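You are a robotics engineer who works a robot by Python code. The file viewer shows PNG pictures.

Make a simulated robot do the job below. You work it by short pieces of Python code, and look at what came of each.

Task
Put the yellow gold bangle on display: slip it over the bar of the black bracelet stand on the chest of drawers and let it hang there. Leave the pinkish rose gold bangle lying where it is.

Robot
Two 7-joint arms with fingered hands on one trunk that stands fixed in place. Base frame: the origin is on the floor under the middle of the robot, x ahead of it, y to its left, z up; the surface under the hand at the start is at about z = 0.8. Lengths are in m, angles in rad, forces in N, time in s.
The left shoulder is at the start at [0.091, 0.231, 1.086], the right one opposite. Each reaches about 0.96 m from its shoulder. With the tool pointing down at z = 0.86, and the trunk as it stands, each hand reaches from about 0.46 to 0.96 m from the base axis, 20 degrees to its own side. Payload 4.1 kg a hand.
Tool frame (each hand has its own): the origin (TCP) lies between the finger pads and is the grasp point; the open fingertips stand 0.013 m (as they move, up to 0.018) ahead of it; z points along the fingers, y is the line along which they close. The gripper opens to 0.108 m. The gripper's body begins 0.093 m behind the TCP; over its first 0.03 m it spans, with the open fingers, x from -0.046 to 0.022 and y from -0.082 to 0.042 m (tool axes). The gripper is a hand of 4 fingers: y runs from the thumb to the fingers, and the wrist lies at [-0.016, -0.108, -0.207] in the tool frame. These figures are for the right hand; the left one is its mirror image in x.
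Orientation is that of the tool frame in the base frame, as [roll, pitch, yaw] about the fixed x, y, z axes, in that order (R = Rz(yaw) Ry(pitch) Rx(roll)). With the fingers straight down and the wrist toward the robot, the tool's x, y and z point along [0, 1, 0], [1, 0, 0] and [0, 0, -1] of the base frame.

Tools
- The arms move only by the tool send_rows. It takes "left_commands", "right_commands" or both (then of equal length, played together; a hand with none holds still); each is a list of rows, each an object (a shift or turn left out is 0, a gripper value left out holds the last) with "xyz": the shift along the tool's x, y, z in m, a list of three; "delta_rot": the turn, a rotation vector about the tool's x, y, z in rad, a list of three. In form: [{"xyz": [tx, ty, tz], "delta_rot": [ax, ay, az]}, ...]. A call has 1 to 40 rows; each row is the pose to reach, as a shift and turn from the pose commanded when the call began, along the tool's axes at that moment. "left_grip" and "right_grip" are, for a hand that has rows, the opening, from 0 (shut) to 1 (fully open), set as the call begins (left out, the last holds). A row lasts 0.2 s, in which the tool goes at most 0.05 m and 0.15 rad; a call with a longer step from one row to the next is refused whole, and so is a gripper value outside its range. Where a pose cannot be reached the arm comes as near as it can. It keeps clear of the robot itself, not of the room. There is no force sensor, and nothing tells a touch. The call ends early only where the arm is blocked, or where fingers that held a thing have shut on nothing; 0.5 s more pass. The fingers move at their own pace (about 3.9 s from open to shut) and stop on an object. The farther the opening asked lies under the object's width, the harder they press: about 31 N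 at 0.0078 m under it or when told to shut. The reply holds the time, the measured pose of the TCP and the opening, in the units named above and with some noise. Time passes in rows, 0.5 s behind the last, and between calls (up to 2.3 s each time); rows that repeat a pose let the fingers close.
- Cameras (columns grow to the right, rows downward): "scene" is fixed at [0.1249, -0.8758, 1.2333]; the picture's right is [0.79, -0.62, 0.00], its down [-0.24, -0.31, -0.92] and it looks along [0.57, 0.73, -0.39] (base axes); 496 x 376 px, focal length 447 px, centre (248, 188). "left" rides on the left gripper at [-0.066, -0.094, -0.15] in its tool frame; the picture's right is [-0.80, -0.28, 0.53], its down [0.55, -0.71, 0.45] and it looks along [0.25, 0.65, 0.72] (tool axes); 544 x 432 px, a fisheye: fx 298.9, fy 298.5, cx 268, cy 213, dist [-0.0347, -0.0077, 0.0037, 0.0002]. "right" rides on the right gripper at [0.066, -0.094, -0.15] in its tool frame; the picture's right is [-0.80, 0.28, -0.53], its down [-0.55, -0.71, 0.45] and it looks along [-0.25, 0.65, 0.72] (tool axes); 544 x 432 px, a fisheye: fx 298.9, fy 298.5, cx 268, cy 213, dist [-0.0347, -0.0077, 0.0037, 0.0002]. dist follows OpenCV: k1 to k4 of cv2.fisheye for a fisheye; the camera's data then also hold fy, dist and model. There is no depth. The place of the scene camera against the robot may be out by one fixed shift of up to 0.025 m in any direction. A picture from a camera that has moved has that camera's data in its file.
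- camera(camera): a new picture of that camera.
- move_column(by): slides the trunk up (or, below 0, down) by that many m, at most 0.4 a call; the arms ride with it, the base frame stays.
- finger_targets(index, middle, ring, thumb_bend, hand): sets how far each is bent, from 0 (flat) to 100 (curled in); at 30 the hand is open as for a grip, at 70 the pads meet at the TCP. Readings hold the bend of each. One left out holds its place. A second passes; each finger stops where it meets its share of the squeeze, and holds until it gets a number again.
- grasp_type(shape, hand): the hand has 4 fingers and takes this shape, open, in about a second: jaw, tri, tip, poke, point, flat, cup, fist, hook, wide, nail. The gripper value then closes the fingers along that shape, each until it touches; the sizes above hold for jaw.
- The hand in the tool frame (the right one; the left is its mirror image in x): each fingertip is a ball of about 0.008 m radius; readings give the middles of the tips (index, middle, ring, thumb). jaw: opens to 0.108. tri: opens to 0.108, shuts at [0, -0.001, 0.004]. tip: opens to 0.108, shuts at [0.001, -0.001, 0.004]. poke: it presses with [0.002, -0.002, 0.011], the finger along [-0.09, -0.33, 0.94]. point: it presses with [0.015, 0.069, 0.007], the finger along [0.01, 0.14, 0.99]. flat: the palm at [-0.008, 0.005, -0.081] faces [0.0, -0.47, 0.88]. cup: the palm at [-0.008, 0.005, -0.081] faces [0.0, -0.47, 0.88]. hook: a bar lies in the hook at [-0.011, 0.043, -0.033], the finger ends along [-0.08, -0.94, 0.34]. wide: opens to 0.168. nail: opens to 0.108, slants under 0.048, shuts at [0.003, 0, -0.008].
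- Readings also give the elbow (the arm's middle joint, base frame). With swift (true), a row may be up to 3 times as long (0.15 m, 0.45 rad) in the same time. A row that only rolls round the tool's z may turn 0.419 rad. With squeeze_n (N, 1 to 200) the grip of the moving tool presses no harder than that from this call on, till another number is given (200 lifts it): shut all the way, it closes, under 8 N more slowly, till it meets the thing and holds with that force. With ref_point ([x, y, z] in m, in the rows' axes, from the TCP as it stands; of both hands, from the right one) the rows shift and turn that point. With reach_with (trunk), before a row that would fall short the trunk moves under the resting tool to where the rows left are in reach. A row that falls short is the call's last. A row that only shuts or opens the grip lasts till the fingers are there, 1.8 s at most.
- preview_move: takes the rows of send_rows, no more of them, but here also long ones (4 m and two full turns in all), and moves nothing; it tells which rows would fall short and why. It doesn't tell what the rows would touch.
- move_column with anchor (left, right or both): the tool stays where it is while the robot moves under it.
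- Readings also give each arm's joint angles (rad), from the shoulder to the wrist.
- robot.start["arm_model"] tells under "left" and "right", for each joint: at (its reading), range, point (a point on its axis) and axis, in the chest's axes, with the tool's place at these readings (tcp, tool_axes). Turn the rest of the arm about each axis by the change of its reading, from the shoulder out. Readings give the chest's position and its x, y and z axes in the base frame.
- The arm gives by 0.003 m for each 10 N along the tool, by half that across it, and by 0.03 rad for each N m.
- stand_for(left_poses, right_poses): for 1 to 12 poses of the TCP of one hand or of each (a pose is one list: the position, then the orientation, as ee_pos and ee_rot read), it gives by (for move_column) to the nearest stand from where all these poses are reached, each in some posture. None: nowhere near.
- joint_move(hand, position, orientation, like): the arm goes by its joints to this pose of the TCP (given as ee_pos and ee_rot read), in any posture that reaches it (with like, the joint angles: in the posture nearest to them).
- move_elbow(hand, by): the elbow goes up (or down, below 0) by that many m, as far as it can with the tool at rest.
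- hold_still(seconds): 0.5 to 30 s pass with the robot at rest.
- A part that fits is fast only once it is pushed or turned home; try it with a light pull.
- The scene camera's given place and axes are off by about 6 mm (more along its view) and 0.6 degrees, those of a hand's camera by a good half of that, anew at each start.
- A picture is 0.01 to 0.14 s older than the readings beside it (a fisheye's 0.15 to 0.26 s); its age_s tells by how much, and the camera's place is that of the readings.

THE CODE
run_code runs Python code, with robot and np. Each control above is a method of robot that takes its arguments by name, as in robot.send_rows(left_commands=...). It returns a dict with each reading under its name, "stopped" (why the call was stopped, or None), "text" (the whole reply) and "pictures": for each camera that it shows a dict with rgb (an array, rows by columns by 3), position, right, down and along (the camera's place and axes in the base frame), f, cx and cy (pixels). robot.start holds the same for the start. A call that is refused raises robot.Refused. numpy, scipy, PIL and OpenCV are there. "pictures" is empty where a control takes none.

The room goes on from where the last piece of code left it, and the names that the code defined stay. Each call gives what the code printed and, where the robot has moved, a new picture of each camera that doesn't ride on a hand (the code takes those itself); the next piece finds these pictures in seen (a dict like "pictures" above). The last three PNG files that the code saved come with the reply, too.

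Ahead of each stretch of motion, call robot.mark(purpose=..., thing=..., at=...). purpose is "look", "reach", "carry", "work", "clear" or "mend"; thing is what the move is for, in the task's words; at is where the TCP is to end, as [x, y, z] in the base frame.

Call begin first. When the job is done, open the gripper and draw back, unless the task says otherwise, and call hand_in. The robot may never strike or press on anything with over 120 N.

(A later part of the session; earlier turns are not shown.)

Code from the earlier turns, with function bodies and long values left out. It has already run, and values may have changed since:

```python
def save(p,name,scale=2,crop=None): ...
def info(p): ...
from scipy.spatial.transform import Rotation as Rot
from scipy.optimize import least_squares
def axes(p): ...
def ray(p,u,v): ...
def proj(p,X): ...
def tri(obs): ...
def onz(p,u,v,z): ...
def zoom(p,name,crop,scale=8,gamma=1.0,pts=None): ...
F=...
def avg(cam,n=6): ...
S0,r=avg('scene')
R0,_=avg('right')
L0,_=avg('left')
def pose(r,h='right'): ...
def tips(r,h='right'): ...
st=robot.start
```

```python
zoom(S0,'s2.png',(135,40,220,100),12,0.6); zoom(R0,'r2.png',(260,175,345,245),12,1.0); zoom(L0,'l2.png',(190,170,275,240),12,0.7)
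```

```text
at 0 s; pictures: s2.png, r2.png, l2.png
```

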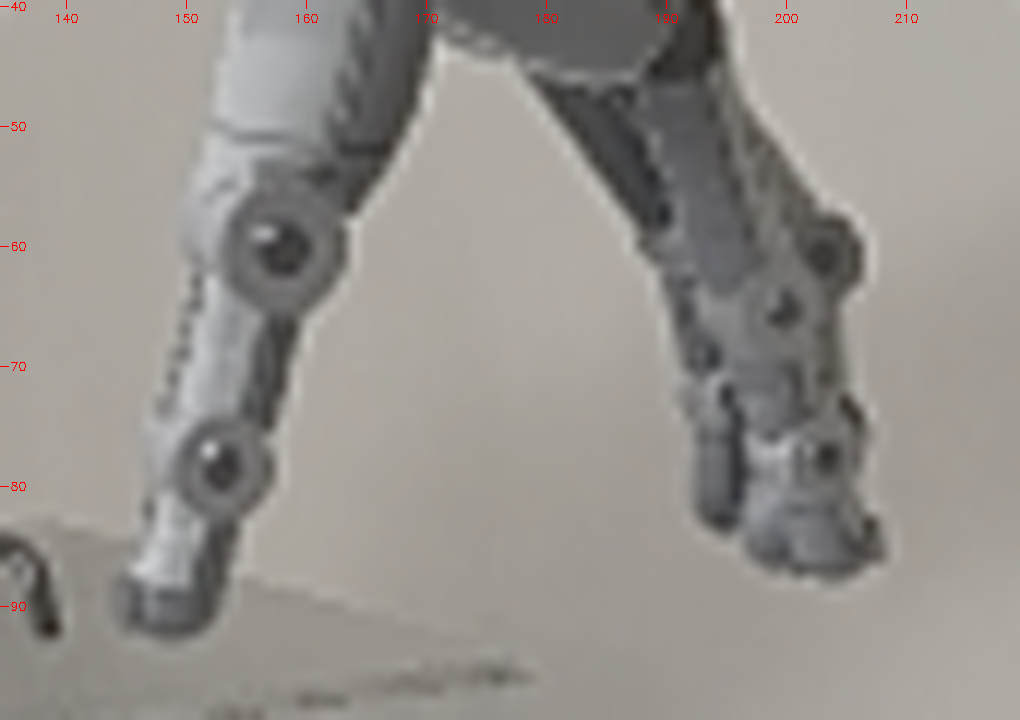

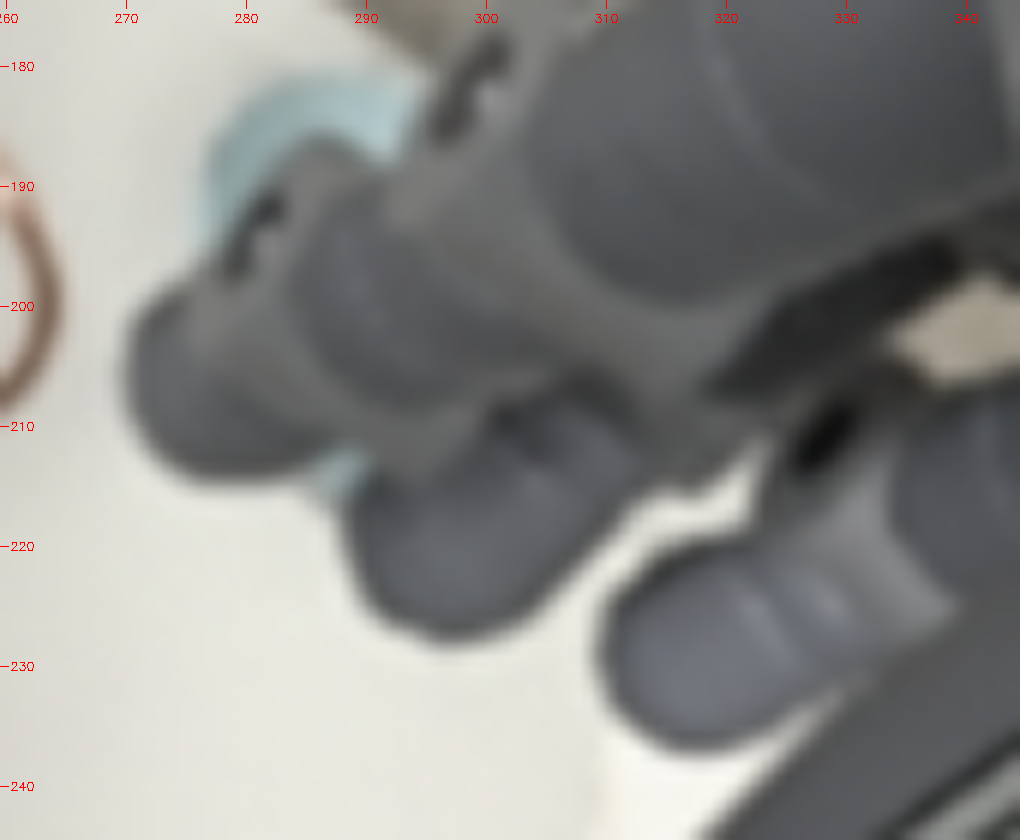

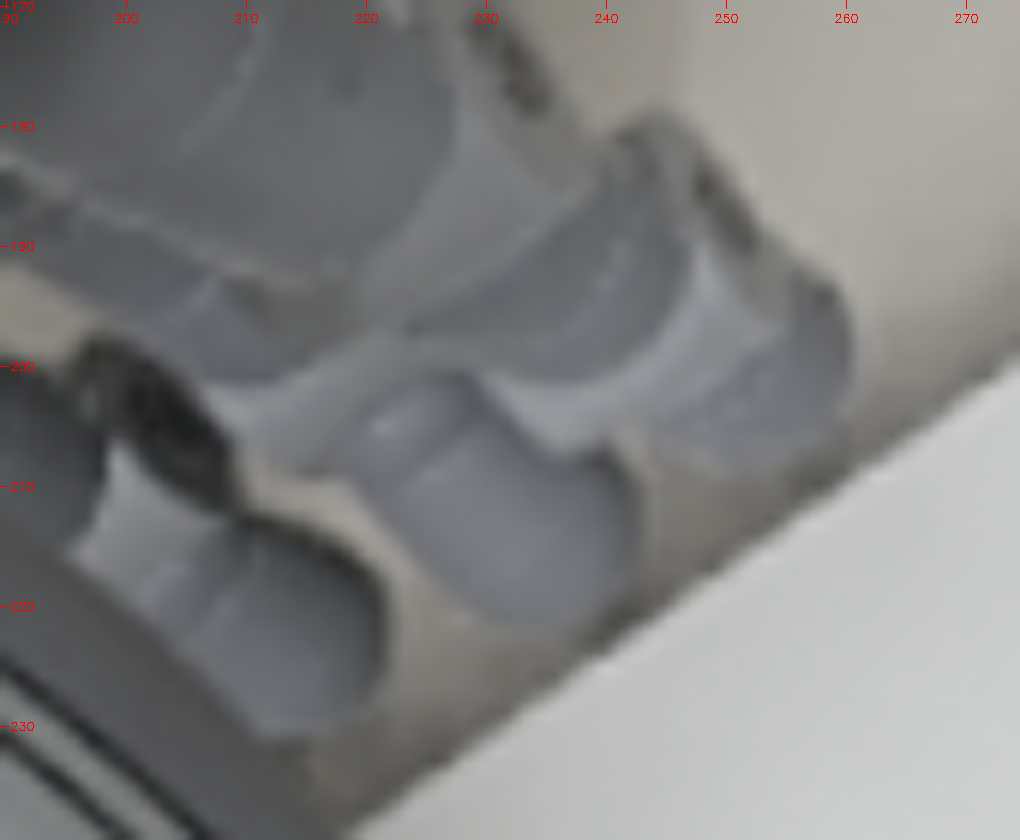

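```python
F={'tip':[(324.6,164.3),(205.6,112),(499.8,75.2)],
'barend':[(373,150),(240.5,77.5),(429,34.5)],
'b_backleft':[(351.5,214.8),(189.9,119.8),(427.3,114.8)],
'b_backright':[(385,229.5),(222,142.3),(457,93)],
'b_frontright':[(346.8,248),(196.6,176.3),(499.6,126.7)],
'b_frontleft':[(313.4,230.7),(160.3,151.3),(470,152.3)],
'chestcorner':[(327.3,196.8),(160,85.2),(367.8,135.3)],
'chestfront':[(163.3,256.6),(15.2,228.6),(515.5,340.8)],
'cabback':[(321.3,194.2),(154,80.8),(358.8,140.6)],
'door':[(171,247.2),(17.3,207.2),(494.6,333.8)],
'spot':[(243.7,240.4),(95.2,186.7),(508,229.7)],
'spot2':[(215.7,253.9),(72.7,221.4),(538.1,264.5)],
'lcd1':[(212,258.8),(71.8,232.8),None],'lcd2':[(222.5,254.6),(80.9,221.2),None],'lcd3':[(243,269.2),(111.6,244),None],'lcd4':[(232.2,273.9),(103.7,256.7),None],
'btn':[(246.7,277.7),(121.2,259.7),None],
'rose':[(410.6,268),(249.5,195.3),(513.3,92.3)],
'gold':[(323.2,316.2),(202.8,286.2),None]}
def corr(p,c):
    q=dict(p); A=axes(p); q['position']=np.array(p['position'])+A@c[:3]
    A2=A@Rot.from_rotvec(c[3:6]).as_matrix(); q['right'],q['down'],q['along']=A2.T; return q
TR=tips(st);TL=tips(st,'left')
known=[(0,TR[0],(299,133.3),1.5),(0,TR[1],(309.7,137),1.5),(0,TR[2],(321,137),1.5),(0,TR[3],(229.5,154.5),2),(0,TL[3],(149,88.8),1.2),(0,TL[0],(203.8,84),1.2),
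(1,TR[0],(279,205.8),2),(1,TR[1],(297.3,219),2),(1,TR[2],(318,228.3),2),(2,TL[0],(251.5,199.8),2),(2,TL[1],(234,212.7),2),(2,TL[2],(213,222),2)]
names=list(F)
def res(x):
    cs=x[:18].reshape(3,6); P=dict(zip(names,x[19:].reshape(-1,3))); zt=x[18]
    cams=[corr(p,c) for p,c in zip((S0,R0,L0),cs)]
    o=[cs[0,:3]/.014,cs[0,3:]/.008,cs[1:,:3].ravel()/.003,cs[1:,3:].ravel()/.005]
    for k in names:
        for c,q in zip(cams,F[k]):
            if q: o.append((proj(c,P[k])[0]-q)/.5)
    for i,X,q,s in known: o.append((proj(cams[i],X)[0]-q)/s)
    o.append(np.array([P['chestcorner'][2]-zt,P['chestfront'][2]-zt,P['rose'][2]-zt-.0025,P['gold'][2]-zt-.0025,P['cabback'][2]-P['door'][2]])/np.array([.001,.001,.0007,.0007,.002]))
    return np.concatenate(o)
x0=np.r_[np.zeros(18),.8,np.concatenate([tri([(p,*q) for p,q in zip((S0,R0,L0),F[k]) if q])[0] for k in names])]
sol=least_squares(res,x0,x_scale=.01); x=sol.x; sd=np.sqrt(np.diag(np.linalg.inv(sol.jac.T@sol.jac)))
np.set_printoptions(precision=4,suppress=True)
print(2*sol.cost,len(sol.fun)-len(x)); CS=x[:18].reshape(3,6); print(CS,'zt',x[18],sd[18])
P=dict(zip(names,x[19:].reshape(-1,3)))
for k,s in zip(names,sd[19:].reshape(-1,3)): print(k,P[k],s)
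Sc,Rc,Lc=[corr(p,c) for p,c in zip((S0,R0,L0),CS)]
z=P['gold'][2]
for c,pts in ((Rc,[(184.2,284),(221.3,289),(201,267.2),(205,305.5)]),(Sc,[(301.6,314.5),(344.6,319),(320,303),(326,330.2)])):
    print([np.linalg.norm(onz(c,*q,z)-P['gold']).round(4) for q in pts])
for n,q in dict(bluedish=(470,268),card1=(484,330),card2=(457,360),card3=(449,365),edge=(303,375),scale_fr=(249,291),scale_br=(335,249)).items(): print(n,onz(Sc,*q,x[18]+(0.02 if n[0] in 'bs' else 0)))
```

```text
35.00201155032122 73
[[-0.0018  0.0075 -0.0215  0.0053  0.0073 -0.0003]
 [-0.0014 -0.0026 -0.0003  0.0006  0.0018 -0.0038]
 [ 0.0043  0.0005 -0.0028 -0.0056  0.0034  0.0025]] zt 0.7976524607360385 0.0018610417736550902
tip [ 0.6827 -0.3904  0.9694] [0.0015 0.0009 0.0013]
barend [ 0.8237 -0.3898  0.9693] [0.0021 0.0012 0.0015]
b_backleft [ 0.8316 -0.3472  0.8085] [0.0025 0.0013 0.0022]
b_backright [ 0.8317 -0.4338  0.8089] [0.0025 0.0014 0.0022]
b_frontright [ 0.7142 -0.4331  0.8084] [0.0019 0.0012 0.002 ]
b_frontleft [ 0.7126 -0.3478  0.8092] [0.0019 0.0012 0.002 ]
chestcorner [ 0.8841 -0.2308  0.7978] [0.0028 0.0014 0.0021]
chestfront [ 0.4344 -0.2317  0.7974] [0.0013 0.0012 0.0019]
cabback [ 0.8863 -0.2099  0.7972] [0.003  0.0015 0.0023]
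door [ 0.4633 -0.2096  0.7968] [0.0013 0.0012 0.002 ]
spot [ 0.5692 -0.3033  0.8171] [0.0014 0.0011 0.0019]
spot2 [ 0.4991 -0.3111  0.8173] [0.0013 0.0011 0.0019]
lcd1 [ 0.4839 -0.3207  0.817 ] [0.0014 0.0014 0.0023]
lcd2 [ 0.5071 -0.321   0.8173] [0.0015 0.0014 0.0023]
lcd3 [ 0.5072 -0.3807  0.8168] [0.0014 0.0012 0.0021]
lcd4 [ 0.4835 -0.3815  0.8174] [0.0014 0.0012 0.0021]
btn [ 0.4951 -0.4057  0.8179] [0.0014 0.0011 0.002 ]
rose [ 0.7586 -0.5413  0.8001] [0.0022 0.0015 0.0019]
gold [ 0.5379 -0.5362  0.8003] [0.0015 0.0013 0.0019]
[np.float64(0.0318), np.float64(0.0324), np.float64(0.0318), np.float64(0.0322)]
[np.float64(0.0319), np.float64(0.0318), np.float64(0.0325), np.float64(0.0305)]
bluedish [ 0.8128 -0.6182  0.8177]
card1 [ 0.7014 -0.6994  0.7977]
card2 [ 0.614  -0.7054  0.7977]
card3 [ 0.5973 -0.7035  0.7977]
edge [ 0.4351 -0.5972  0.7977]
scale_fr [ 0.4754 -0.4364  0.8177]
scale_br [ 0.6801 -0.4329  0.8177]
at 0 s; pictures: none, as the robot has not moved
```

```python
from scipy.spatial.transform import Slerp
from scipy.interpolate import CubicSpline
ZT=0.7977; G=P['gold'].copy(); TIP=P['tip'].copy()
Rdown=np.array([[0,1,0],[1,0,0],[0,0,-1.]]).T
cmd=[np.array(st['right_ee_pos']),pose(st)[1]]
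def rows(poses,base=None):
    p0,R0_=base or cmd
    return [{'xyz':(R0_.T@(p-p0)).tolist(),'delta_rot':Rot.from_matrix(R0_.T@R).as_rotvec().tolist()} for p,R in poses]
def Rz(a): return Rot.from_euler('z',a,degrees=True).as_matrix()
def Ry(a): return Rot.from_euler('y',a,degrees=True).as_matrix()
def Rx(a): return Rot.from_euler('x',a,degrees=True).as_matrix()
Rshake=np.array([[0,0,1],[0,-1,0],[1,0,0.]]).T
for yaw in (0,-40):
  for nm,Rp in (('shake',Rshake),('shake pitch10',Ry(10)@Rshake),('roll-15 pitch10',Ry(10)@Rx(-15)@Rshake)):
    Rg=Rz(yaw)@Rdown
    ps=[(np.r_[G[:2],.86],Rg),(np.r_[G[:2],.815],Rg),(np.r_[G[:2],.87],Rg),(np.array([.63,-.39,.965]),Rp),(np.array([.72,-.39,.965]),Rp),(np.array([.72,-.39,.951]),Rp),(np.array([.60,-.39,.96]),Rp)]
    r=robot.preview_move(right_commands=rows(ps)); print(yaw,nm,'wrist',ps[4][0]+Rp@[-.016,-.108,-.207],r['text'])
print({k:v for k,v in r.items() if k!='text'})
```

```text
0 shake wrist [ 0.513 -0.282  0.949] every row is in reach
right fingertips at the last pose, as now bent (base frame): [[0.603, -0.449, 0.971], [0.603, -0.451, 0.952], [0.599, -0.451, 0.934], [0.601, -0.327, 0.955]]
0 shake pitch10 wrist [ 0.5134 -0.282   0.9852] every row is in reach
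right fingertips at the last pose, as now bent (base frame): [[0.605, -0.449, 0.97], [0.602, -0.451, 0.951], [0.595, -0.451, 0.934], [0.6, -0.327, 0.954]]
0 roll-15 pitch10 wrist [ 0.5086 -0.2898  0.9582] every row is in reach
right fingertips at the last pose, as now bent (base frame): [[0.608, -0.445, 0.985], [0.604, -0.451, 0.968], [0.598, -0.456, 0.951], [0.598, -0.331, 0.939]]
-40 shake wrist [ 0.513 -0.282  0.949] every row is in reach
right fingertips at the last pose, as now bent (base frame): [[0.603, -0.449, 0.971], [0.603, -0.451, 0.952], [0.599, -0.451, 0.934], [0.601, -0.327, 0.955]]
-40 shake pitch10 wrist [ 0.5134 -0.282   0.9852] every row is in reach
right fingertips at the last pose, as now bent (base frame): [[0.605, -0.449, 0.97], [0.602, -0.451, 0.951], [0.595, -0.451, 0.934], [0.6, -0.327, 0.954]]
-40 roll-15 pitch10 wrist [ 0.5086 -0.2898  0.9582] every row is in reach
right fingertips at the last pose, as now bent (base frame): [[0.608, -0.445, 0.985], [0.604, -0.451, 0.968], [0.598, -0.456, 0.951], [0.598, -0.331, 0.939]]
{'stopped': None, 'every row is in reach': '', 'right fingertips at the last pose, as now bent (base frame)': [[0.608, -0.445, 0.985], [0.604, -0.451, 0.968], [0.598, -0.456, 0.951], [0.598, -0.331, 0.939]], 'pictures': {}}
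at 0 s; pictures: scene
```

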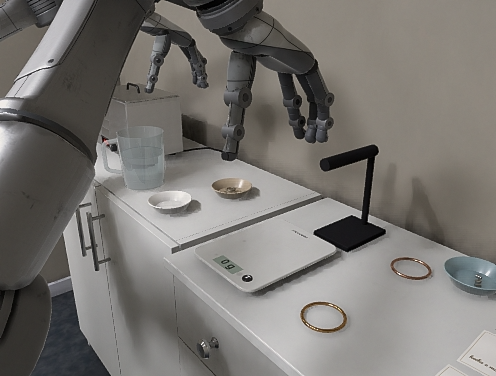

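```python
AM=st['arm_model']['right']; CH=np.array(st['chest position']); CA=np.array(st['chest axes']).T
def fk(q):
    R=np.eye(3);t=np.zeros(3);pts=[]
    for i in range(7):
        p=np.array(AM['point'][i]); pts.append(R@p+t)
        Ri=Rot.from_rotvec(np.array(AM['axis'][i])*(q[i]-AM['at'][i])).as_matrix()
        t=t+R@(p-Ri@p); R=R@Ri
    return CH+CA@(R@AM['tcp']+t),CA@R@np.array(AM['tool_axes']).T,CH+np.array(pts)@CA.T
def ik(q,p,R):
    q=q.copy()
    def e(q):
        a,b,_=fk(q); return np.r_[p-a,Rot.from_matrix(R@b.T).as_rotvec()]
    for _ in range(6):
        e0=e(q); J=np.array([(e(q+d*1e-5)-e0)/1e-5 for d in np.eye(7)]).T; q-=np.linalg.pinv(J)@e0
    return q
def line(a,b,n,ease=True):
    s=np.arange(1,n+1)/n
    if ease: s=s*s*(3-2*s)
    sl=Slerp([0,1],Rot.from_matrix([a[1],b[1]]))
    return [(a[0]+(b[0]-a[0])*t,sl(t).as_matrix()) for t in s]
for yaw in (0,-40):
    Rg=Rz(yaw)@Rdown;Rp=Ry(10)@Rshake
    ps=[tuple(cmd),(np.r_[G[:2],.815],Rg),(np.r_[G[:2],.87],Rg),(np.array([.63,-.39,.965]),Rp),(np.array([.72,-.39,.951]),Rp),(np.array([.60,-.39,.96]),Rp)]
    q=np.array(AM['at'])
    for a,b in zip(ps,ps[1:]):
        for pp in line(a,b,10): q=ik(q,*pp)
        pts=fk(q)[2]; print(yaw,q.round(2),'elbow',pts[3].round(3),'wrist',pts[5].round(3))
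```

```text
0 [-0.01  1.29  0.07  2.05  1.06 -1.17  0.48] elbow [ 0.098 -0.607  0.952] wrist [ 0.43  -0.552  1.022]
0 [ 0.02  1.36  0.14  2.07  1.17 -1.23  0.49] elbow [ 0.105 -0.614  0.984] wrist [ 0.43  -0.552  1.077]
0 [ 0.33  0.21 -0.05  2.17 -0.68 -1.34  2.05] elbow [ 0.231 -0.307  0.713] wrist [ 0.423 -0.282  0.985]
0 [ 0.46  0.22 -0.03  1.87 -0.7  -1.21  2.18] elbow [ 0.277 -0.304  0.736] wrist [ 0.513 -0.282  0.971]
0 [ 0.27  0.2  -0.06  2.26 -0.68 -1.36  2.03] elbow [ 0.207 -0.307  0.704] wrist [ 0.393 -0.282  0.98 ]
-40 [ 0.16  1.41 -0.28  2.14  0.74 -1.42  1.41] elbow [ 0.131 -0.613  0.996] wrist [ 0.445 -0.479  1.022]
-40 [ 0.2   1.49 -0.2   2.16  0.87 -1.48  1.39] elbow [ 0.135 -0.617  1.029] wrist [ 0.445 -0.479  1.077]
-40 [ 0.35  0.73 -0.41  2.21 -0.5  -1.62  2.57] elbow [ 0.226 -0.476  0.796] wrist [ 0.423 -0.282  0.985]
-40 [ 0.49  0.69 -0.44  1.91 -0.48 -1.47  2.64] elbow [ 0.276 -0.454  0.809] wrist [ 0.513 -0.282  0.971]
-40 [ 0.29  0.74 -0.4   2.29 -0.52 -1.65  2.57] elbow [ 0.204 -0.482  0.79 ] wrist [ 0.393 -0.282  0.98 ]
at 0 s; pictures: none, as the robot has not moved
```

```python
def go(poses,**kw):
    r=robot.send_rows(right_commands=rows(poses),**kw)
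    cmd[0],cmd[1]=poses[-1][0].copy(),poses[-1][1].copy()
    rep(r); return r
def rep(r):
    p,R=pose(r)
    print('t',r['time'],'stopped',r['stopped'],'pos',p,'err mm',((p-cmd[0])*1e3).round(1),'rot err',Rot.from_matrix(cmd[1].T@R).as_rotvec())
    for k in ('right_finger_gap','right_bend','right_fingertips','right_joint angles','right_elbow','chest position'): print(' ',k,r.get(k))
    print('  tips',tips(r).round(4).tolist())
Rg=Rz(-30)@Rdown
ph=np.r_[G[:2],.845]
robot.mark(purpose='reach',thing='yellow gold bangle',at=[float(G[0]),float(G[1]),.815])
r=robot.grasp_type(shape='tri',hand='right'); rep(r)
r=go(line(cmd,(ph,Rg),11),right_grip=0.75); rH=r
print(r['text'])
R1,_=avg('right',4); S1,_=avg('scene',4)
def circ(c,R=np.eye(3),rad=.032,n=24):
    a=np.linspace(0,2*np.pi,n,endpoint=False); return c+rad*(np.outer(np.cos(a),R[:,0])+np.outer(np.sin(a),R[:,1]))
zoom(R1,'r.png',(170,170,370,390),4,1,pts=proj(corr(R1,CS[1]),np.r_[circ(G),tips(r)]))
zoom(S1,'s.png',(260,210,390,350),7,.8,pts=proj(Sc,tips(r)))
```

```text
t 0.9 stopped None pos [ 0.4438 -0.5082  1.084 ] err mm [-0.1  0.3 -0.3] rot err [0. 0. 0.]
  right_finger_gap 0.1053
  right_bend [30.0, 30.0, 94.0, 31.0]
  right_fingertips [[0.01, 0.061, 0.0038], [-0.0105, 0.0622, 0.0033], [-0.0279, -0.0081, -0.0569], [-0.0071, -0.061, 0.0019]]
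  right_joint angles [-0.026, 1.552, 0.773, 2.173, 1.62, -1.66, 0.586]
  right_elbow [0.0888, -0.624, 1.069]
  chest position [0.0033, -0.0013, 1.0569]
  tips [[0.5048, -0.4982, 1.0801], [0.506, -0.5187, 1.0805], [0.4359, -0.5363, 1.1408], [0.3828, -0.5153, 1.0822]]
t 4.2 stopped None pos [ 0.5385 -0.5352  0.8483] err mm [0.6 1.  3.3] rot err [-0.0026 -0.005  -0.0018]
  right_finger_gap 0.0803
  right_bend [40.0, 40.0, 95.0, 41.0]
  right_fingertips [[0.0092, 0.0476, 0.0046], [-0.009, 0.0483, 0.0039], [-0.0271, -0.0081, -0.0592], [-0.0052, -0.048, 0.0036]]
  right_joint angles [0.093, 1.429, -0.105, 2.168, 0.845, -1.379, 1.194]
  right_elbow [0.1177, -0.6166, 1.0053]
  chest position [0.0036, -0.0012, 1.0569]
  tips [[0.5844, -0.551, 0.8438], [0.5759, -0.5671, 0.8446], [0.518, -0.5543, 0.9076], [0.4943, -0.5158, 0.8446]]
time: 4.2
left_ee_pos: [0.5809, -0.0593, 1.0757]
left_ee_rot: [-3.14, 0.0, 1.57]
left_finger_gap: 0.1075
left_shape: jaw
left_bend: [30.0, 30.0, 30.0, 30.0]
left_fingertips: [[-0.0093, 0.0598, 0.004], [0.0099, 0.0612, 0.0037], [0.028, 0.0617, 0.0], [0.0074, -0.0602, 0.0023]]
left_joint angles: [1.909, 0.642, -1.164, 1.562, -1.792, 1.628, -1.831]
left_elbow: [0.435, 0.2905, 1.2463]
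right_ee_pos: [0.5385, -0.5352, 0.8483]
right_ee_rot: [3.139, 0.005, 1.049]
right_finger_gap: 0.0803
right_shape: tri
right_bend: [40.0, 40.0, 95.0, 41.0]
right_fingertips: [[0.0092, 0.0476, 0.0046], [-0.009, 0.0483, 0.0039], [-0.0271, -0.0081, -0.0592], [-0.0052, -0.048, 0.0036]]
right_joint angles: [0.093, 1.429, -0.105, 2.168, 0.845, -1.379, 1.194]
right_elbow: [0.1177, -0.6166, 1.0053]
right joints allow a turn about the tool's z of: [1.745, -4.014]
trunk travel left (down, up): [-0.565, 0.375]
chest position: [0.0036, -0.0012, 1.0569]
chest axes: [[1.0, 0.0, -0.0035], [0.0, 1.0, 0.002], [0.0035, -0.002, 1.0]]
at 4 s; pictures: scene, r.png, s.png
```

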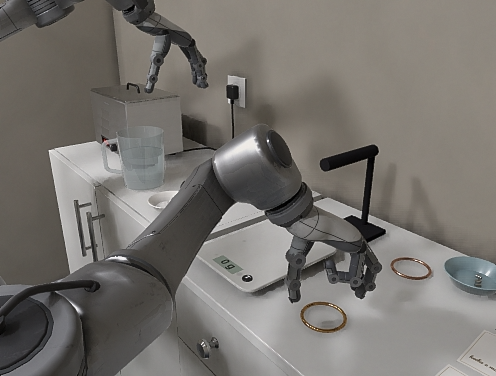

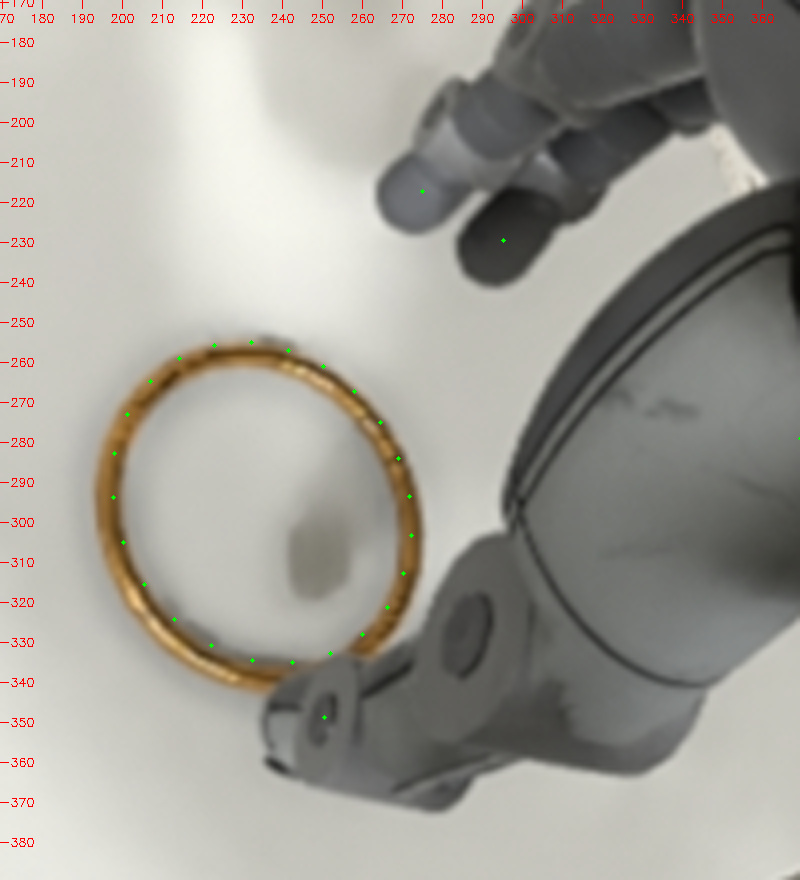

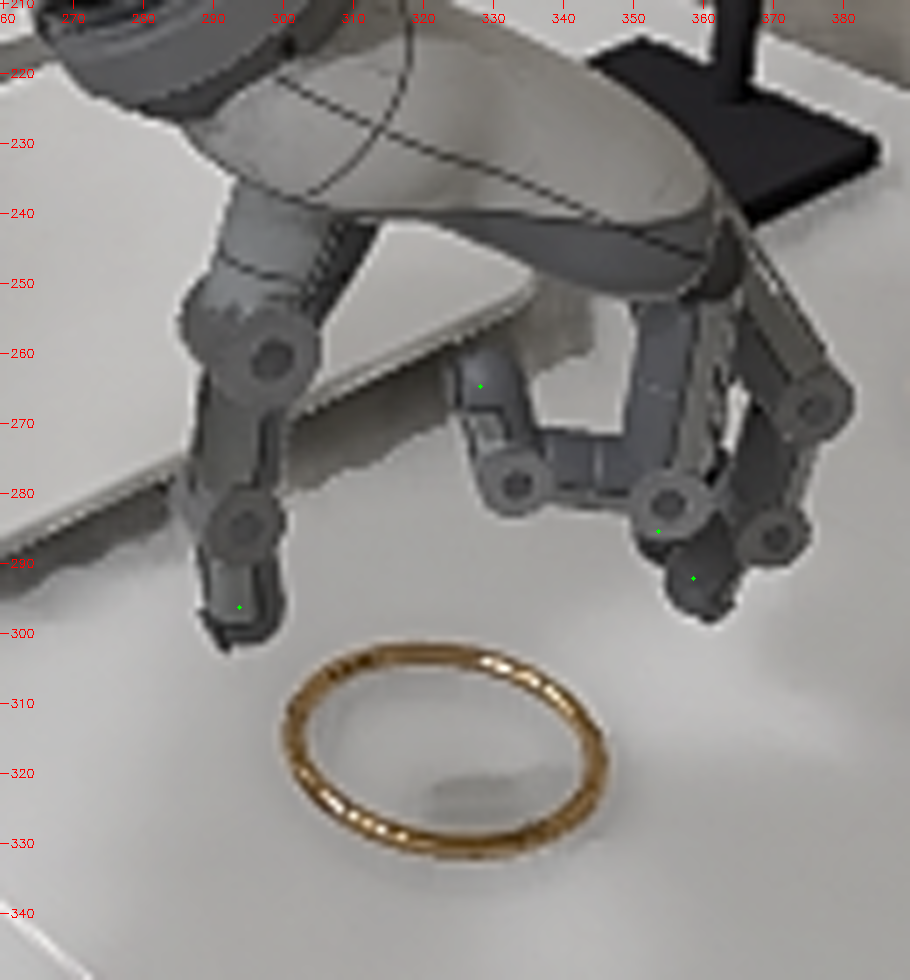

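```python
CAMT=np.array([.066,-.094,-.15])
# camera in the tool frame, from the start readings
p0,Rr0=pose(st); camp=Rr0.T@(R0['position']-p0); camR=Rr0.T@axes(R0); print(camp)
def toolfrom(p): R=axes(p)@camR.T; return p['position']-R@camp,R
pp,RR=toolfrom(R1); print(pp,(pp-cmd[0])*1e3,Rot.from_matrix(cmd[1].T@RR).as_rotvec())
from scipy.ndimage import map_coordinates
def ringpts(p,pc,c,R=np.eye(3),w=9,n=48,rad=.032):
    a=p['rgb'].astype(float); 
    uv=proj(pc,circ(c,R,rad,n)); out=[]
    for i in range(n):
        t=uv[(i+1)%n]-uv[i-1]; nn=np.array([t[1],-t[0]])/np.linalg.norm(t)
        s=np.arange(-w,w+.01,.25); q=uv[i]+np.outer(s,nn)
        v=np.array([map_coordinates(a[...,k],[q[:,1],q[:,0]],order=1) for k in range(3)]).T
        y=v[:,0]-v[:,2]; y=y-np.median(np.r_[y[:4],y[-4:]])
        if y.max()<25: continue
        m=y>y.max()*.4; out.append((*(uv[i]+nn*s[m].mean()),(y>y.max()*.5).sum()*.25))
    return np.array(out)
g1=ringpts(R1,corr(R1,CS[1]),G); g0=ringpts(R0,Rc,G,w=5); gs=ringpts(S0,Sc,G,w=5)
print(len(g1),len(g0),len(gs),np.median(g1[:,2]),np.linalg.norm(R1['position']-G))
zoom(R1,'r.png',(185,245,290,350),9,1,pts=g1[:,:2]); zoom(R1,'r2.png',(0,0,300,300),4,1)
```

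```text
[ 0.0671 -0.0935 -0.1511]
[ 0.5381 -0.5343  0.846 ] [0.1258 1.8531 1.0272] [ 0.0017  0.0009 -0.0028]
46 48 48 5.75 0.22882744069529914
at 4 s; pictures: r.png, r2.png
```

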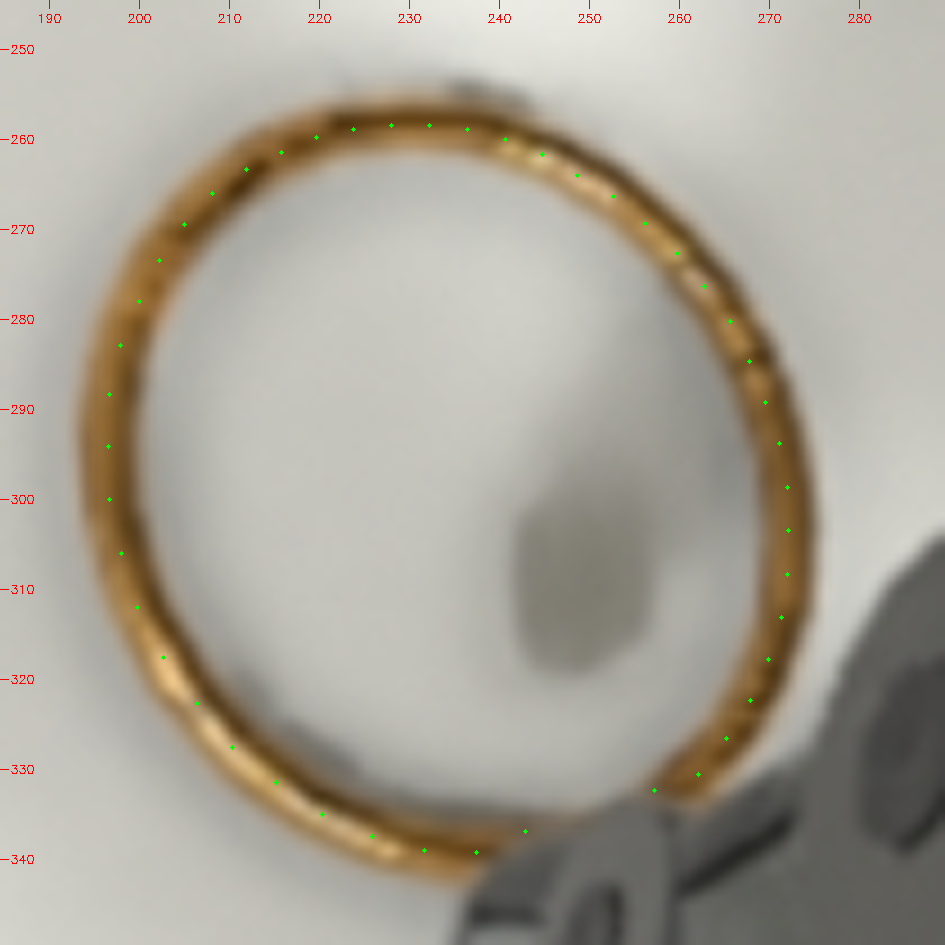

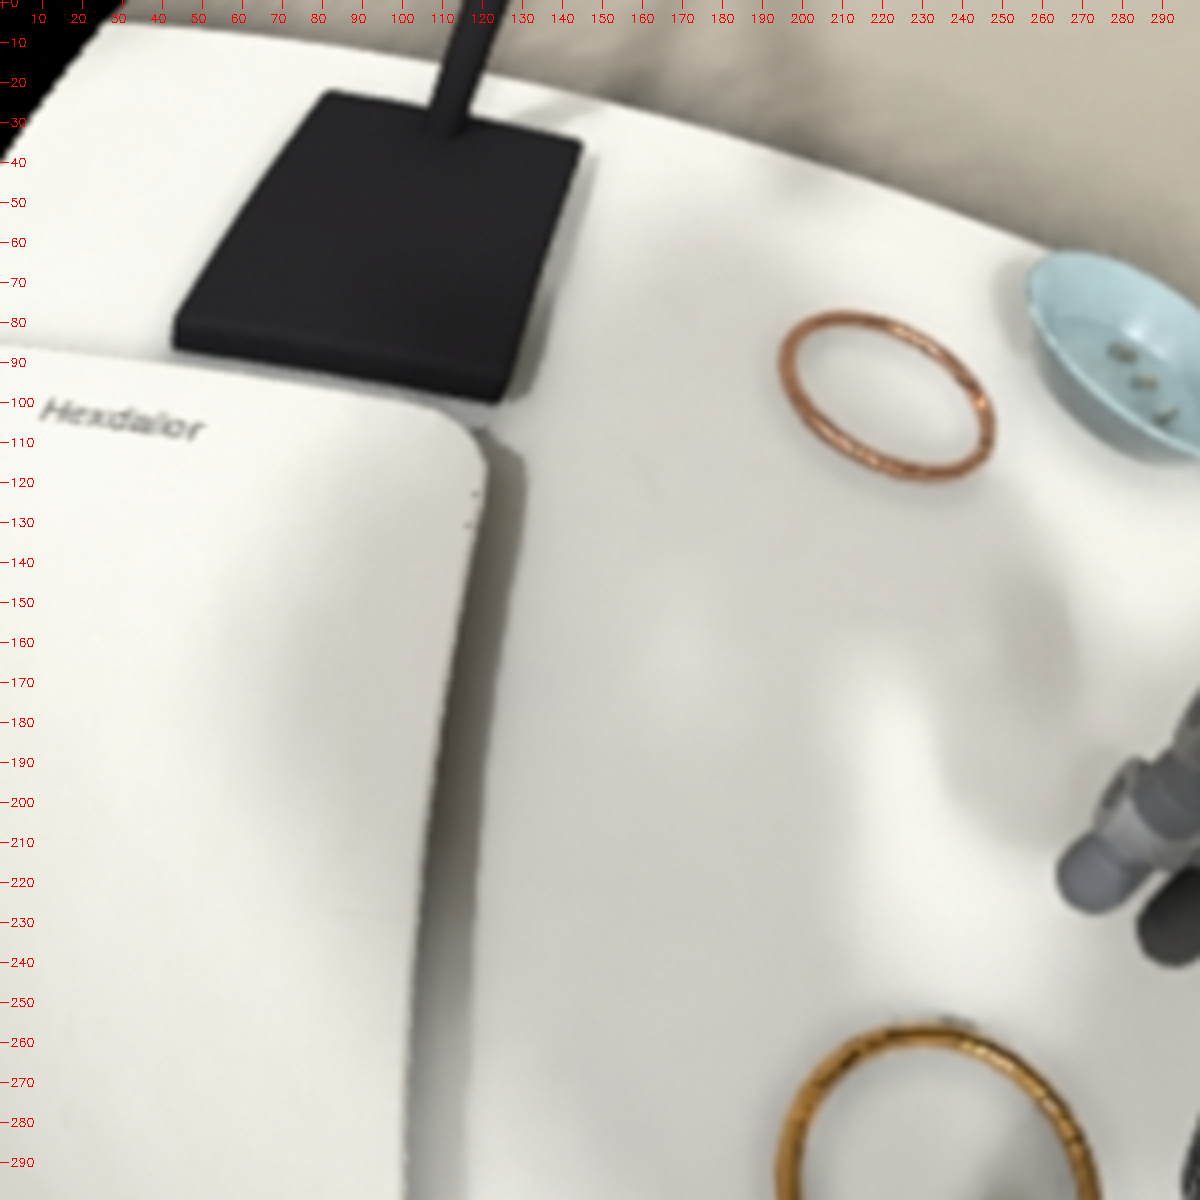

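```python
R1,_=avg('right',8); S1,_=avg('scene',4)
pp,RR=toolfrom(R1); print(pp,(pp-cmd[0])*1e3,Rot.from_matrix(cmd[1].T@RR).as_rotvec())
g1=ringpts(R1,corr(R1,CS[1]),G); g1=g1[~((g1[:,0]>234)&(g1[:,1]>328))]
ro1=ringpts(R1,corr(R1,CS[1]),P['rose'],w=6); ro0=ringpts(R0,Rc,P['rose'],w=4); roS=ringpts(S0,Sc,P['rose'],w=4); roL=ringpts(L0,Lc,P['rose'],w=4)
print(len(ro1),len(ro0),len(roS),len(roL))
T1=pp+np.array(rH['right_fingertips'])@RR.T
known2=known+[(0,T1[1],(359.6,292.7),1),(0,T1[3],(294.3,296.6),1),(3,T1[0],(273,218),1.5),(3,T1[1],(293.2,231.5),1.5)]
F1={'b_backleft':(81,22),'b_backright':(145.3,35),'b_frontleft':(43,78.5),'b_frontright':(125.5,92.5)}
def res2(x):
    cs=x[:18].reshape(3,6); zt=x[18]; rad=x[19:21]; d1=x[21:27]; P=dict(zip(names,x[27:].reshape(-1,3)))
    cams=[corr(p,c) for p,c in zip((S0,R0,L0),cs)]+[corr(R1,cs[1]+d1)]
    o=[cs[0,:3]/.014,cs[0,3:]/.008,cs[1:,:3].ravel()/.003,cs[1:,3:].ravel()/.005,d1[:3]/.0007,d1[3:]/.002]
    for k in names[:-2]:
        for c,q in zip(cams,F[k]+[F1.get(k)]):
            if q: o.append((proj(c,P[k])[0]-q)/(.5 if c is not cams[3] else 1.2))
    for i,X,q,s in known2: o.append((proj(cams[i],X)[0]-q)/s)
    for k,rr,sets in (('gold',rad[0],(gs,g0,[],g1)),('rose',rad[1],(roS,ro0,roL,ro1))):
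        for c,g in zip(cams,sets):
            if len(g)<8: continue
            uv=proj(c,circ(P[k],rad=rr,n=360)); d=np.linalg.norm(g[:,None,:2]-uv[None],axis=2); j=d.argmin(1)
            t=uv[(j+1)%360]-uv[j-1]; t/=np.linalg.norm(t,axis=1)[:,None]; e=g[:,:2]-uv[j]
            o.append((e[:,0]*t[:,1]-e[:,1]*t[:,0])/1.0)
    o.append(np.array([P['chestcorner'][2]-zt,P['chestfront'][2]-zt,P['rose'][2]-zt-.0025,P['gold'][2]-zt-.0025,P['cabback'][2]-P['door'][2]])/np.array([.001,.001,.0007,.0007,.002]))
    return np.concatenate(o)
sol2=least_squares(res2,np.r_[x[:19],.032,.032,np.zeros(6),x[19:]],x_scale=.01); x2=sol2.x; sd=np.sqrt(np.diag(np.linalg.inv(sol2.jac.T@sol2.jac)))
CS=x2[:18].reshape(3,6); P=dict(zip(names,x2[27:].reshape(-1,3))); print(2*sol2.cost,CS,x2[18:27],sd[18])
for k in ('tip','barend','gold','rose'): print(k,P[k])
Sc,Rc,Lc=[corr(p,c) for p,c in zip((S0,R0,L0),CS)]
print('ring in tool',RR.T@(P['gold']-pp))
zoom(S1,'s.png',(280,265,385,310),12,.6,pts=proj(Sc,T1))
```

```text
[ 0.5381 -0.5343  0.846 ] [0.1258 1.8531 1.0272] [ 0.0017  0.0009 -0.0028]
48 40 45 33
55.82201144348804 [[-0.0018  0.0086 -0.0199  0.0067  0.0058  0.0038]
 [-0.0009 -0.003   0.0005 -0.0021 -0.0029 -0.0031]
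 [ 0.0043  0.0002 -0.0027 -0.0077  0.005   0.0059]] [ 0.7985  0.0319  0.0317  0.0002 -0.0003  0.001   0.0006  0.0009 -0.0018] 0.0009993895997588884
tip [ 0.6811 -0.39    0.969 ]
barend [ 0.8215 -0.3895  0.9685]
gold [ 0.5356 -0.5349  0.8011]
rose [ 0.7553 -0.54    0.8009]
ring in tool [-0.0018 -0.0018  0.0449]
at 4 s; pictures: s.png
```

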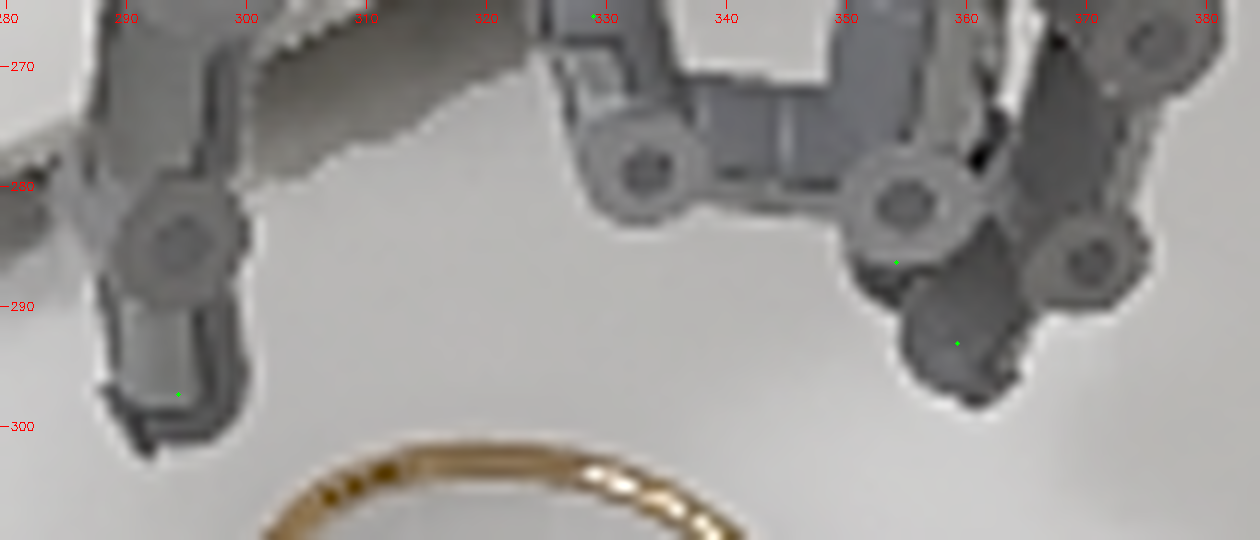

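```python
G=P['gold'].copy(); TIP=P['tip'].copy(); ZT=x2[18]
pg=cmd[0]+Rg@np.array([0,-.0016,0]); pg[2]=.8103
robot.mark(purpose='reach',thing='yellow gold bangle',at=pg.tolist())
r=go(line(cmd,(pg,Rg),6)); rD=r
R2,_=avg('right',4); S2,_=avg('scene',4)
pp,RR=toolfrom(R2); print(pp,(pp-cmd[0])*1e3,Rot.from_matrix(cmd[1].T@RR).as_rotvec())
zoom(R2,'r.png',(200,190,350,390),5,1,pts=proj(corr(R2,CS[1]),np.r_[circ(G),tips(r)]))
zoom(S2,'s.png',(275,275,385,345),10,.8,pts=proj(Sc,tips(r)))
```

```text
t 5.7 stopped None pos [ 0.5362 -0.5341  0.8134] err mm [-0.4  1.3  3.1] rot err [-0.0006 -0.005  -0.0018]
  right_finger_gap 0.0803
  right_bend [40.0, 40.0, 95.0, 41.0]
  right_fingertips [[0.0092, 0.0476, 0.0046], [-0.009, 0.0483, 0.0039], [-0.0271, -0.0081, -0.0592], [-0.0052, -0.048, 0.0036]]
  right_joint angles [0.059, 1.379, -0.148, 2.157, 0.761, -1.344, 1.201]
  right_elbow [0.1145, -0.617, 0.9821]
  chest position [0.0036, -0.0013, 1.0569]
  tips [[0.582, -0.5499, 0.8088], [0.5736, -0.566, 0.8096], [0.5158, -0.5533, 0.8727], [0.492, -0.5147, 0.8098]]
[ 0.5352 -0.5332  0.8117] [-1.3976  2.1986  1.368 ] [ 0.0036 -0.0009 -0.0036]
at 6 s; pictures: scene, r.png, s.png
```

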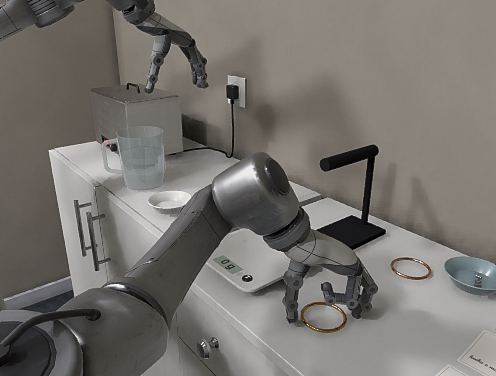

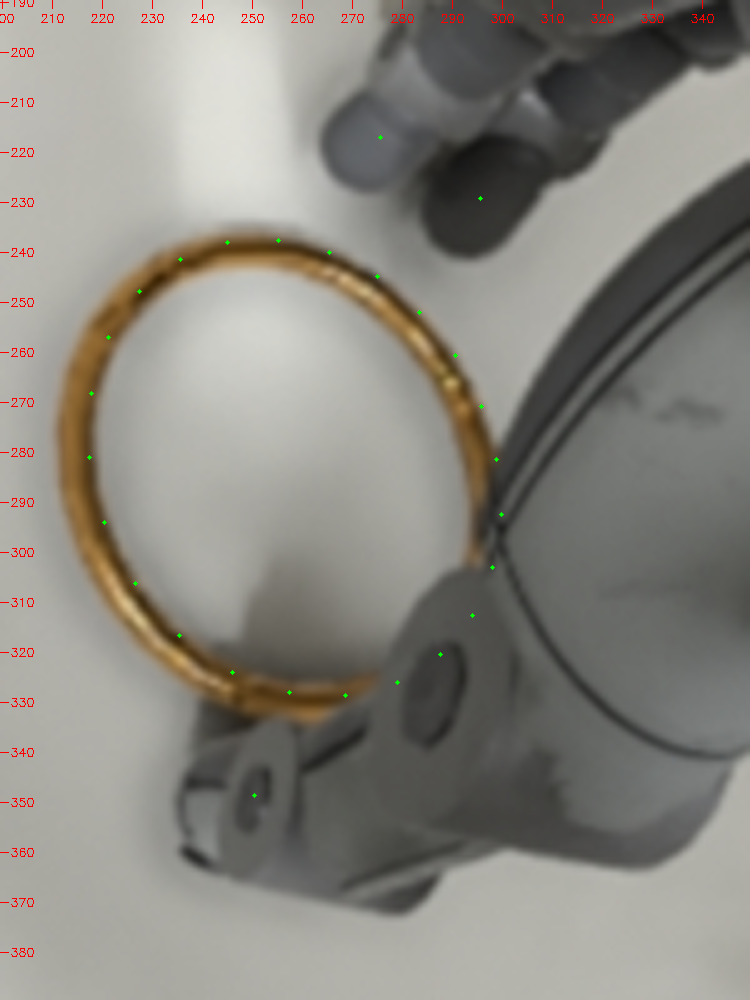

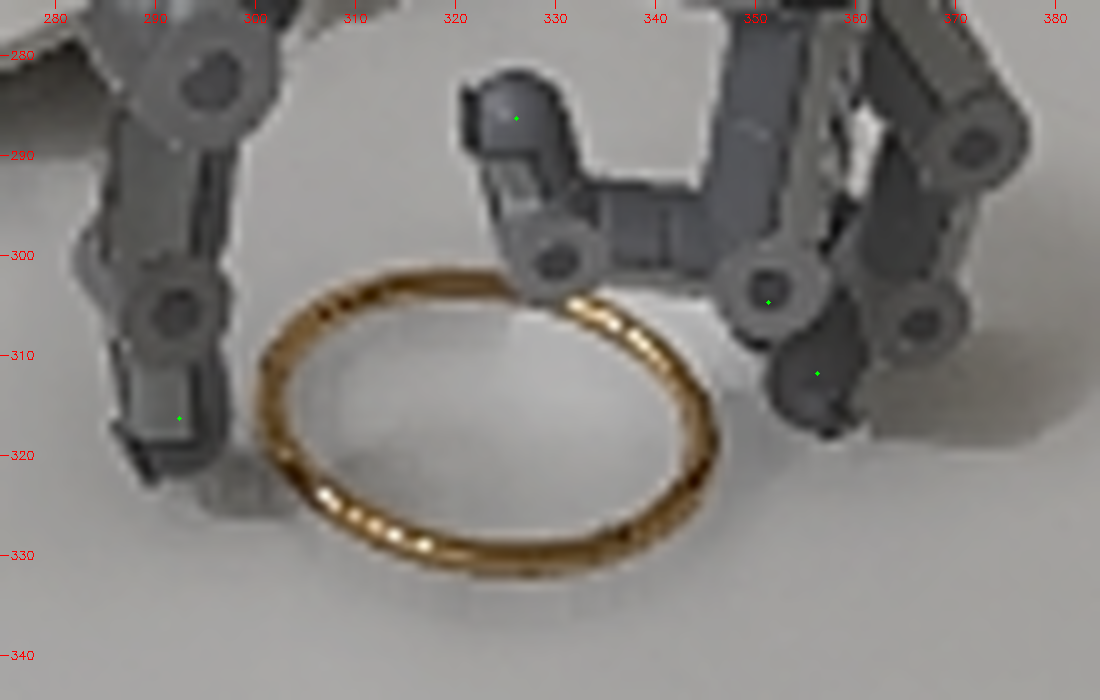

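```python
for p_,r_ in ((R0,st),(R1,rH),(R2,rD)):
    a,b=pose(r_); print(b.T@(p_['position']-a),Rot.from_matrix(b.T@axes(p_)@camR.T).as_rotvec())
def toolcam(p,c=None):
    q=dict(p); q['position']=CAMT.copy(); q['right'],q['down'],q['along']=camR.T; return corr(q,CS[1] if c is None else c)
def ringres(c,g,C,R=np.eye(3),rr=.0319):
    uv=proj(c,circ(C,R,rr,360)); j=np.linalg.norm(g[:,None,:2]-uv[None],axis=2).argmin(1)
    t=uv[(j+1)%360]-uv[j-1]; t/=np.linalg.norm(t,axis=1)[:,None]; e=g[:,:2]-uv[j]
    return e[:,0]*t[:,1]-e[:,1]*t[:,0]
g2=ringpts(R2,corr(R2,CS[1]),G); g2=g2[~((g2[:,0]>265)&(g2[:,1]>283))]
for p_,g in ((R1,g1),(R2,g2)):
    s=least_squares(lambda C:ringres(toolcam(p_),g,C),[0,0,.03],x_scale=.01); print('ring in tool',s.x,s.fun.std())
# ball centres by two views, relative to the bangle
for r_,Rp_,uS,uR in ((rH,R1,(359.6,292.7),(293.2,231.5)),(rD,R2,(355.9,312.6),(293.2,231.5))):
    print(tri([(Sc,*uS),(corr(Rp_,CS[1]),*uR)]),tips(r_)[1])
s=least_squares(lambda C:np.r_[ringres(corr(R2,CS[1]),g2,C),ringres(Sc,gs,C)],G,x_scale=.01); print(s.x,s.fun.std())
```

```text
[ 0.0671 -0.0935 -0.1511] [0. 0. 0.]
[ 0.0666 -0.0937 -0.1496] [ 0.0042  0.0059 -0.001 ]
[ 0.0666 -0.0943 -0.15  ] [ 0.0042  0.0041 -0.0018]
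ring in tool [-0.0024 -0.0036  0.0454] 0.12617862739164398
ring in tool [-0.0019 -0.0002  0.0145] 0.17931461844597713
(array([ 0.5757, -0.5662,  0.8424]), [0.0005, 0.0005]) [ 0.5759 -0.5671  0.8446]
(array([ 0.5731, -0.5654,  0.8075]), [0.0005, 0.0005]) [ 0.5736 -0.566   0.8096]
[ 0.535  -0.5335  0.7996] 0.797391981213182
at 6 s; pictures: none, as the robot has not moved
```

```python
pg=cmd[0].copy(); pg[2]-=.0045
robot.mark(purpose='reach',thing='yellow gold bangle',at=pg.tolist())
r=go(line(cmd,(pg,Rg),2,False)); rD2=r
R3,_=avg('right',4); S3,_=avg('scene',4)
g3=ringpts(R3,corr(R3,CS[1]),G); g3=g3[~((g3[:,0]>265)&(g3[:,1]>276))]
s=least_squares(lambda C:ringres(toolcam(R3),g3,C),[0,0,.03],x_scale=.01); print('ring in tool',s.x,s.fun.std())
zoom(R3,'r.png',(200,190,350,390),5,1)
zoom(S3,'s.png',(275,275,385,345),10,.8,pts=proj(Sc,tips(r)))
```

```text
t 6.5 stopped None pos [ 0.5377 -0.5351  0.8121] err mm [1.1 0.3 6.3] rot err [-0.0096 -0.006  -0.0018]
  right_finger_gap 0.0796
  right_bend [40.0, 41.0, 95.0, 41.0]
  right_fingertips [[0.0092, 0.0476, 0.0046], [-0.0088, 0.047, 0.0044], [-0.0271, -0.0081, -0.0592], [-0.0052, -0.048, 0.0036]]
  right_joint angles [0.061, 1.381, -0.162, 2.15, 0.747, -1.33, 1.208]
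  right_elbow [0.1158, -0.6162, 0.9843]
  chest position [0.0031, -0.0012, 1.0583]
  tips [[0.5836, -0.5509, 0.8079], [0.5741, -0.5662, 0.8082], [0.5169, -0.554, 0.8714], [0.4935, -0.5157, 0.8081]]
ring in tool [-0.0021 -0.0007  0.012 ] 0.21848364335582077
at 7 s; pictures: scene, r.png, s.png
```

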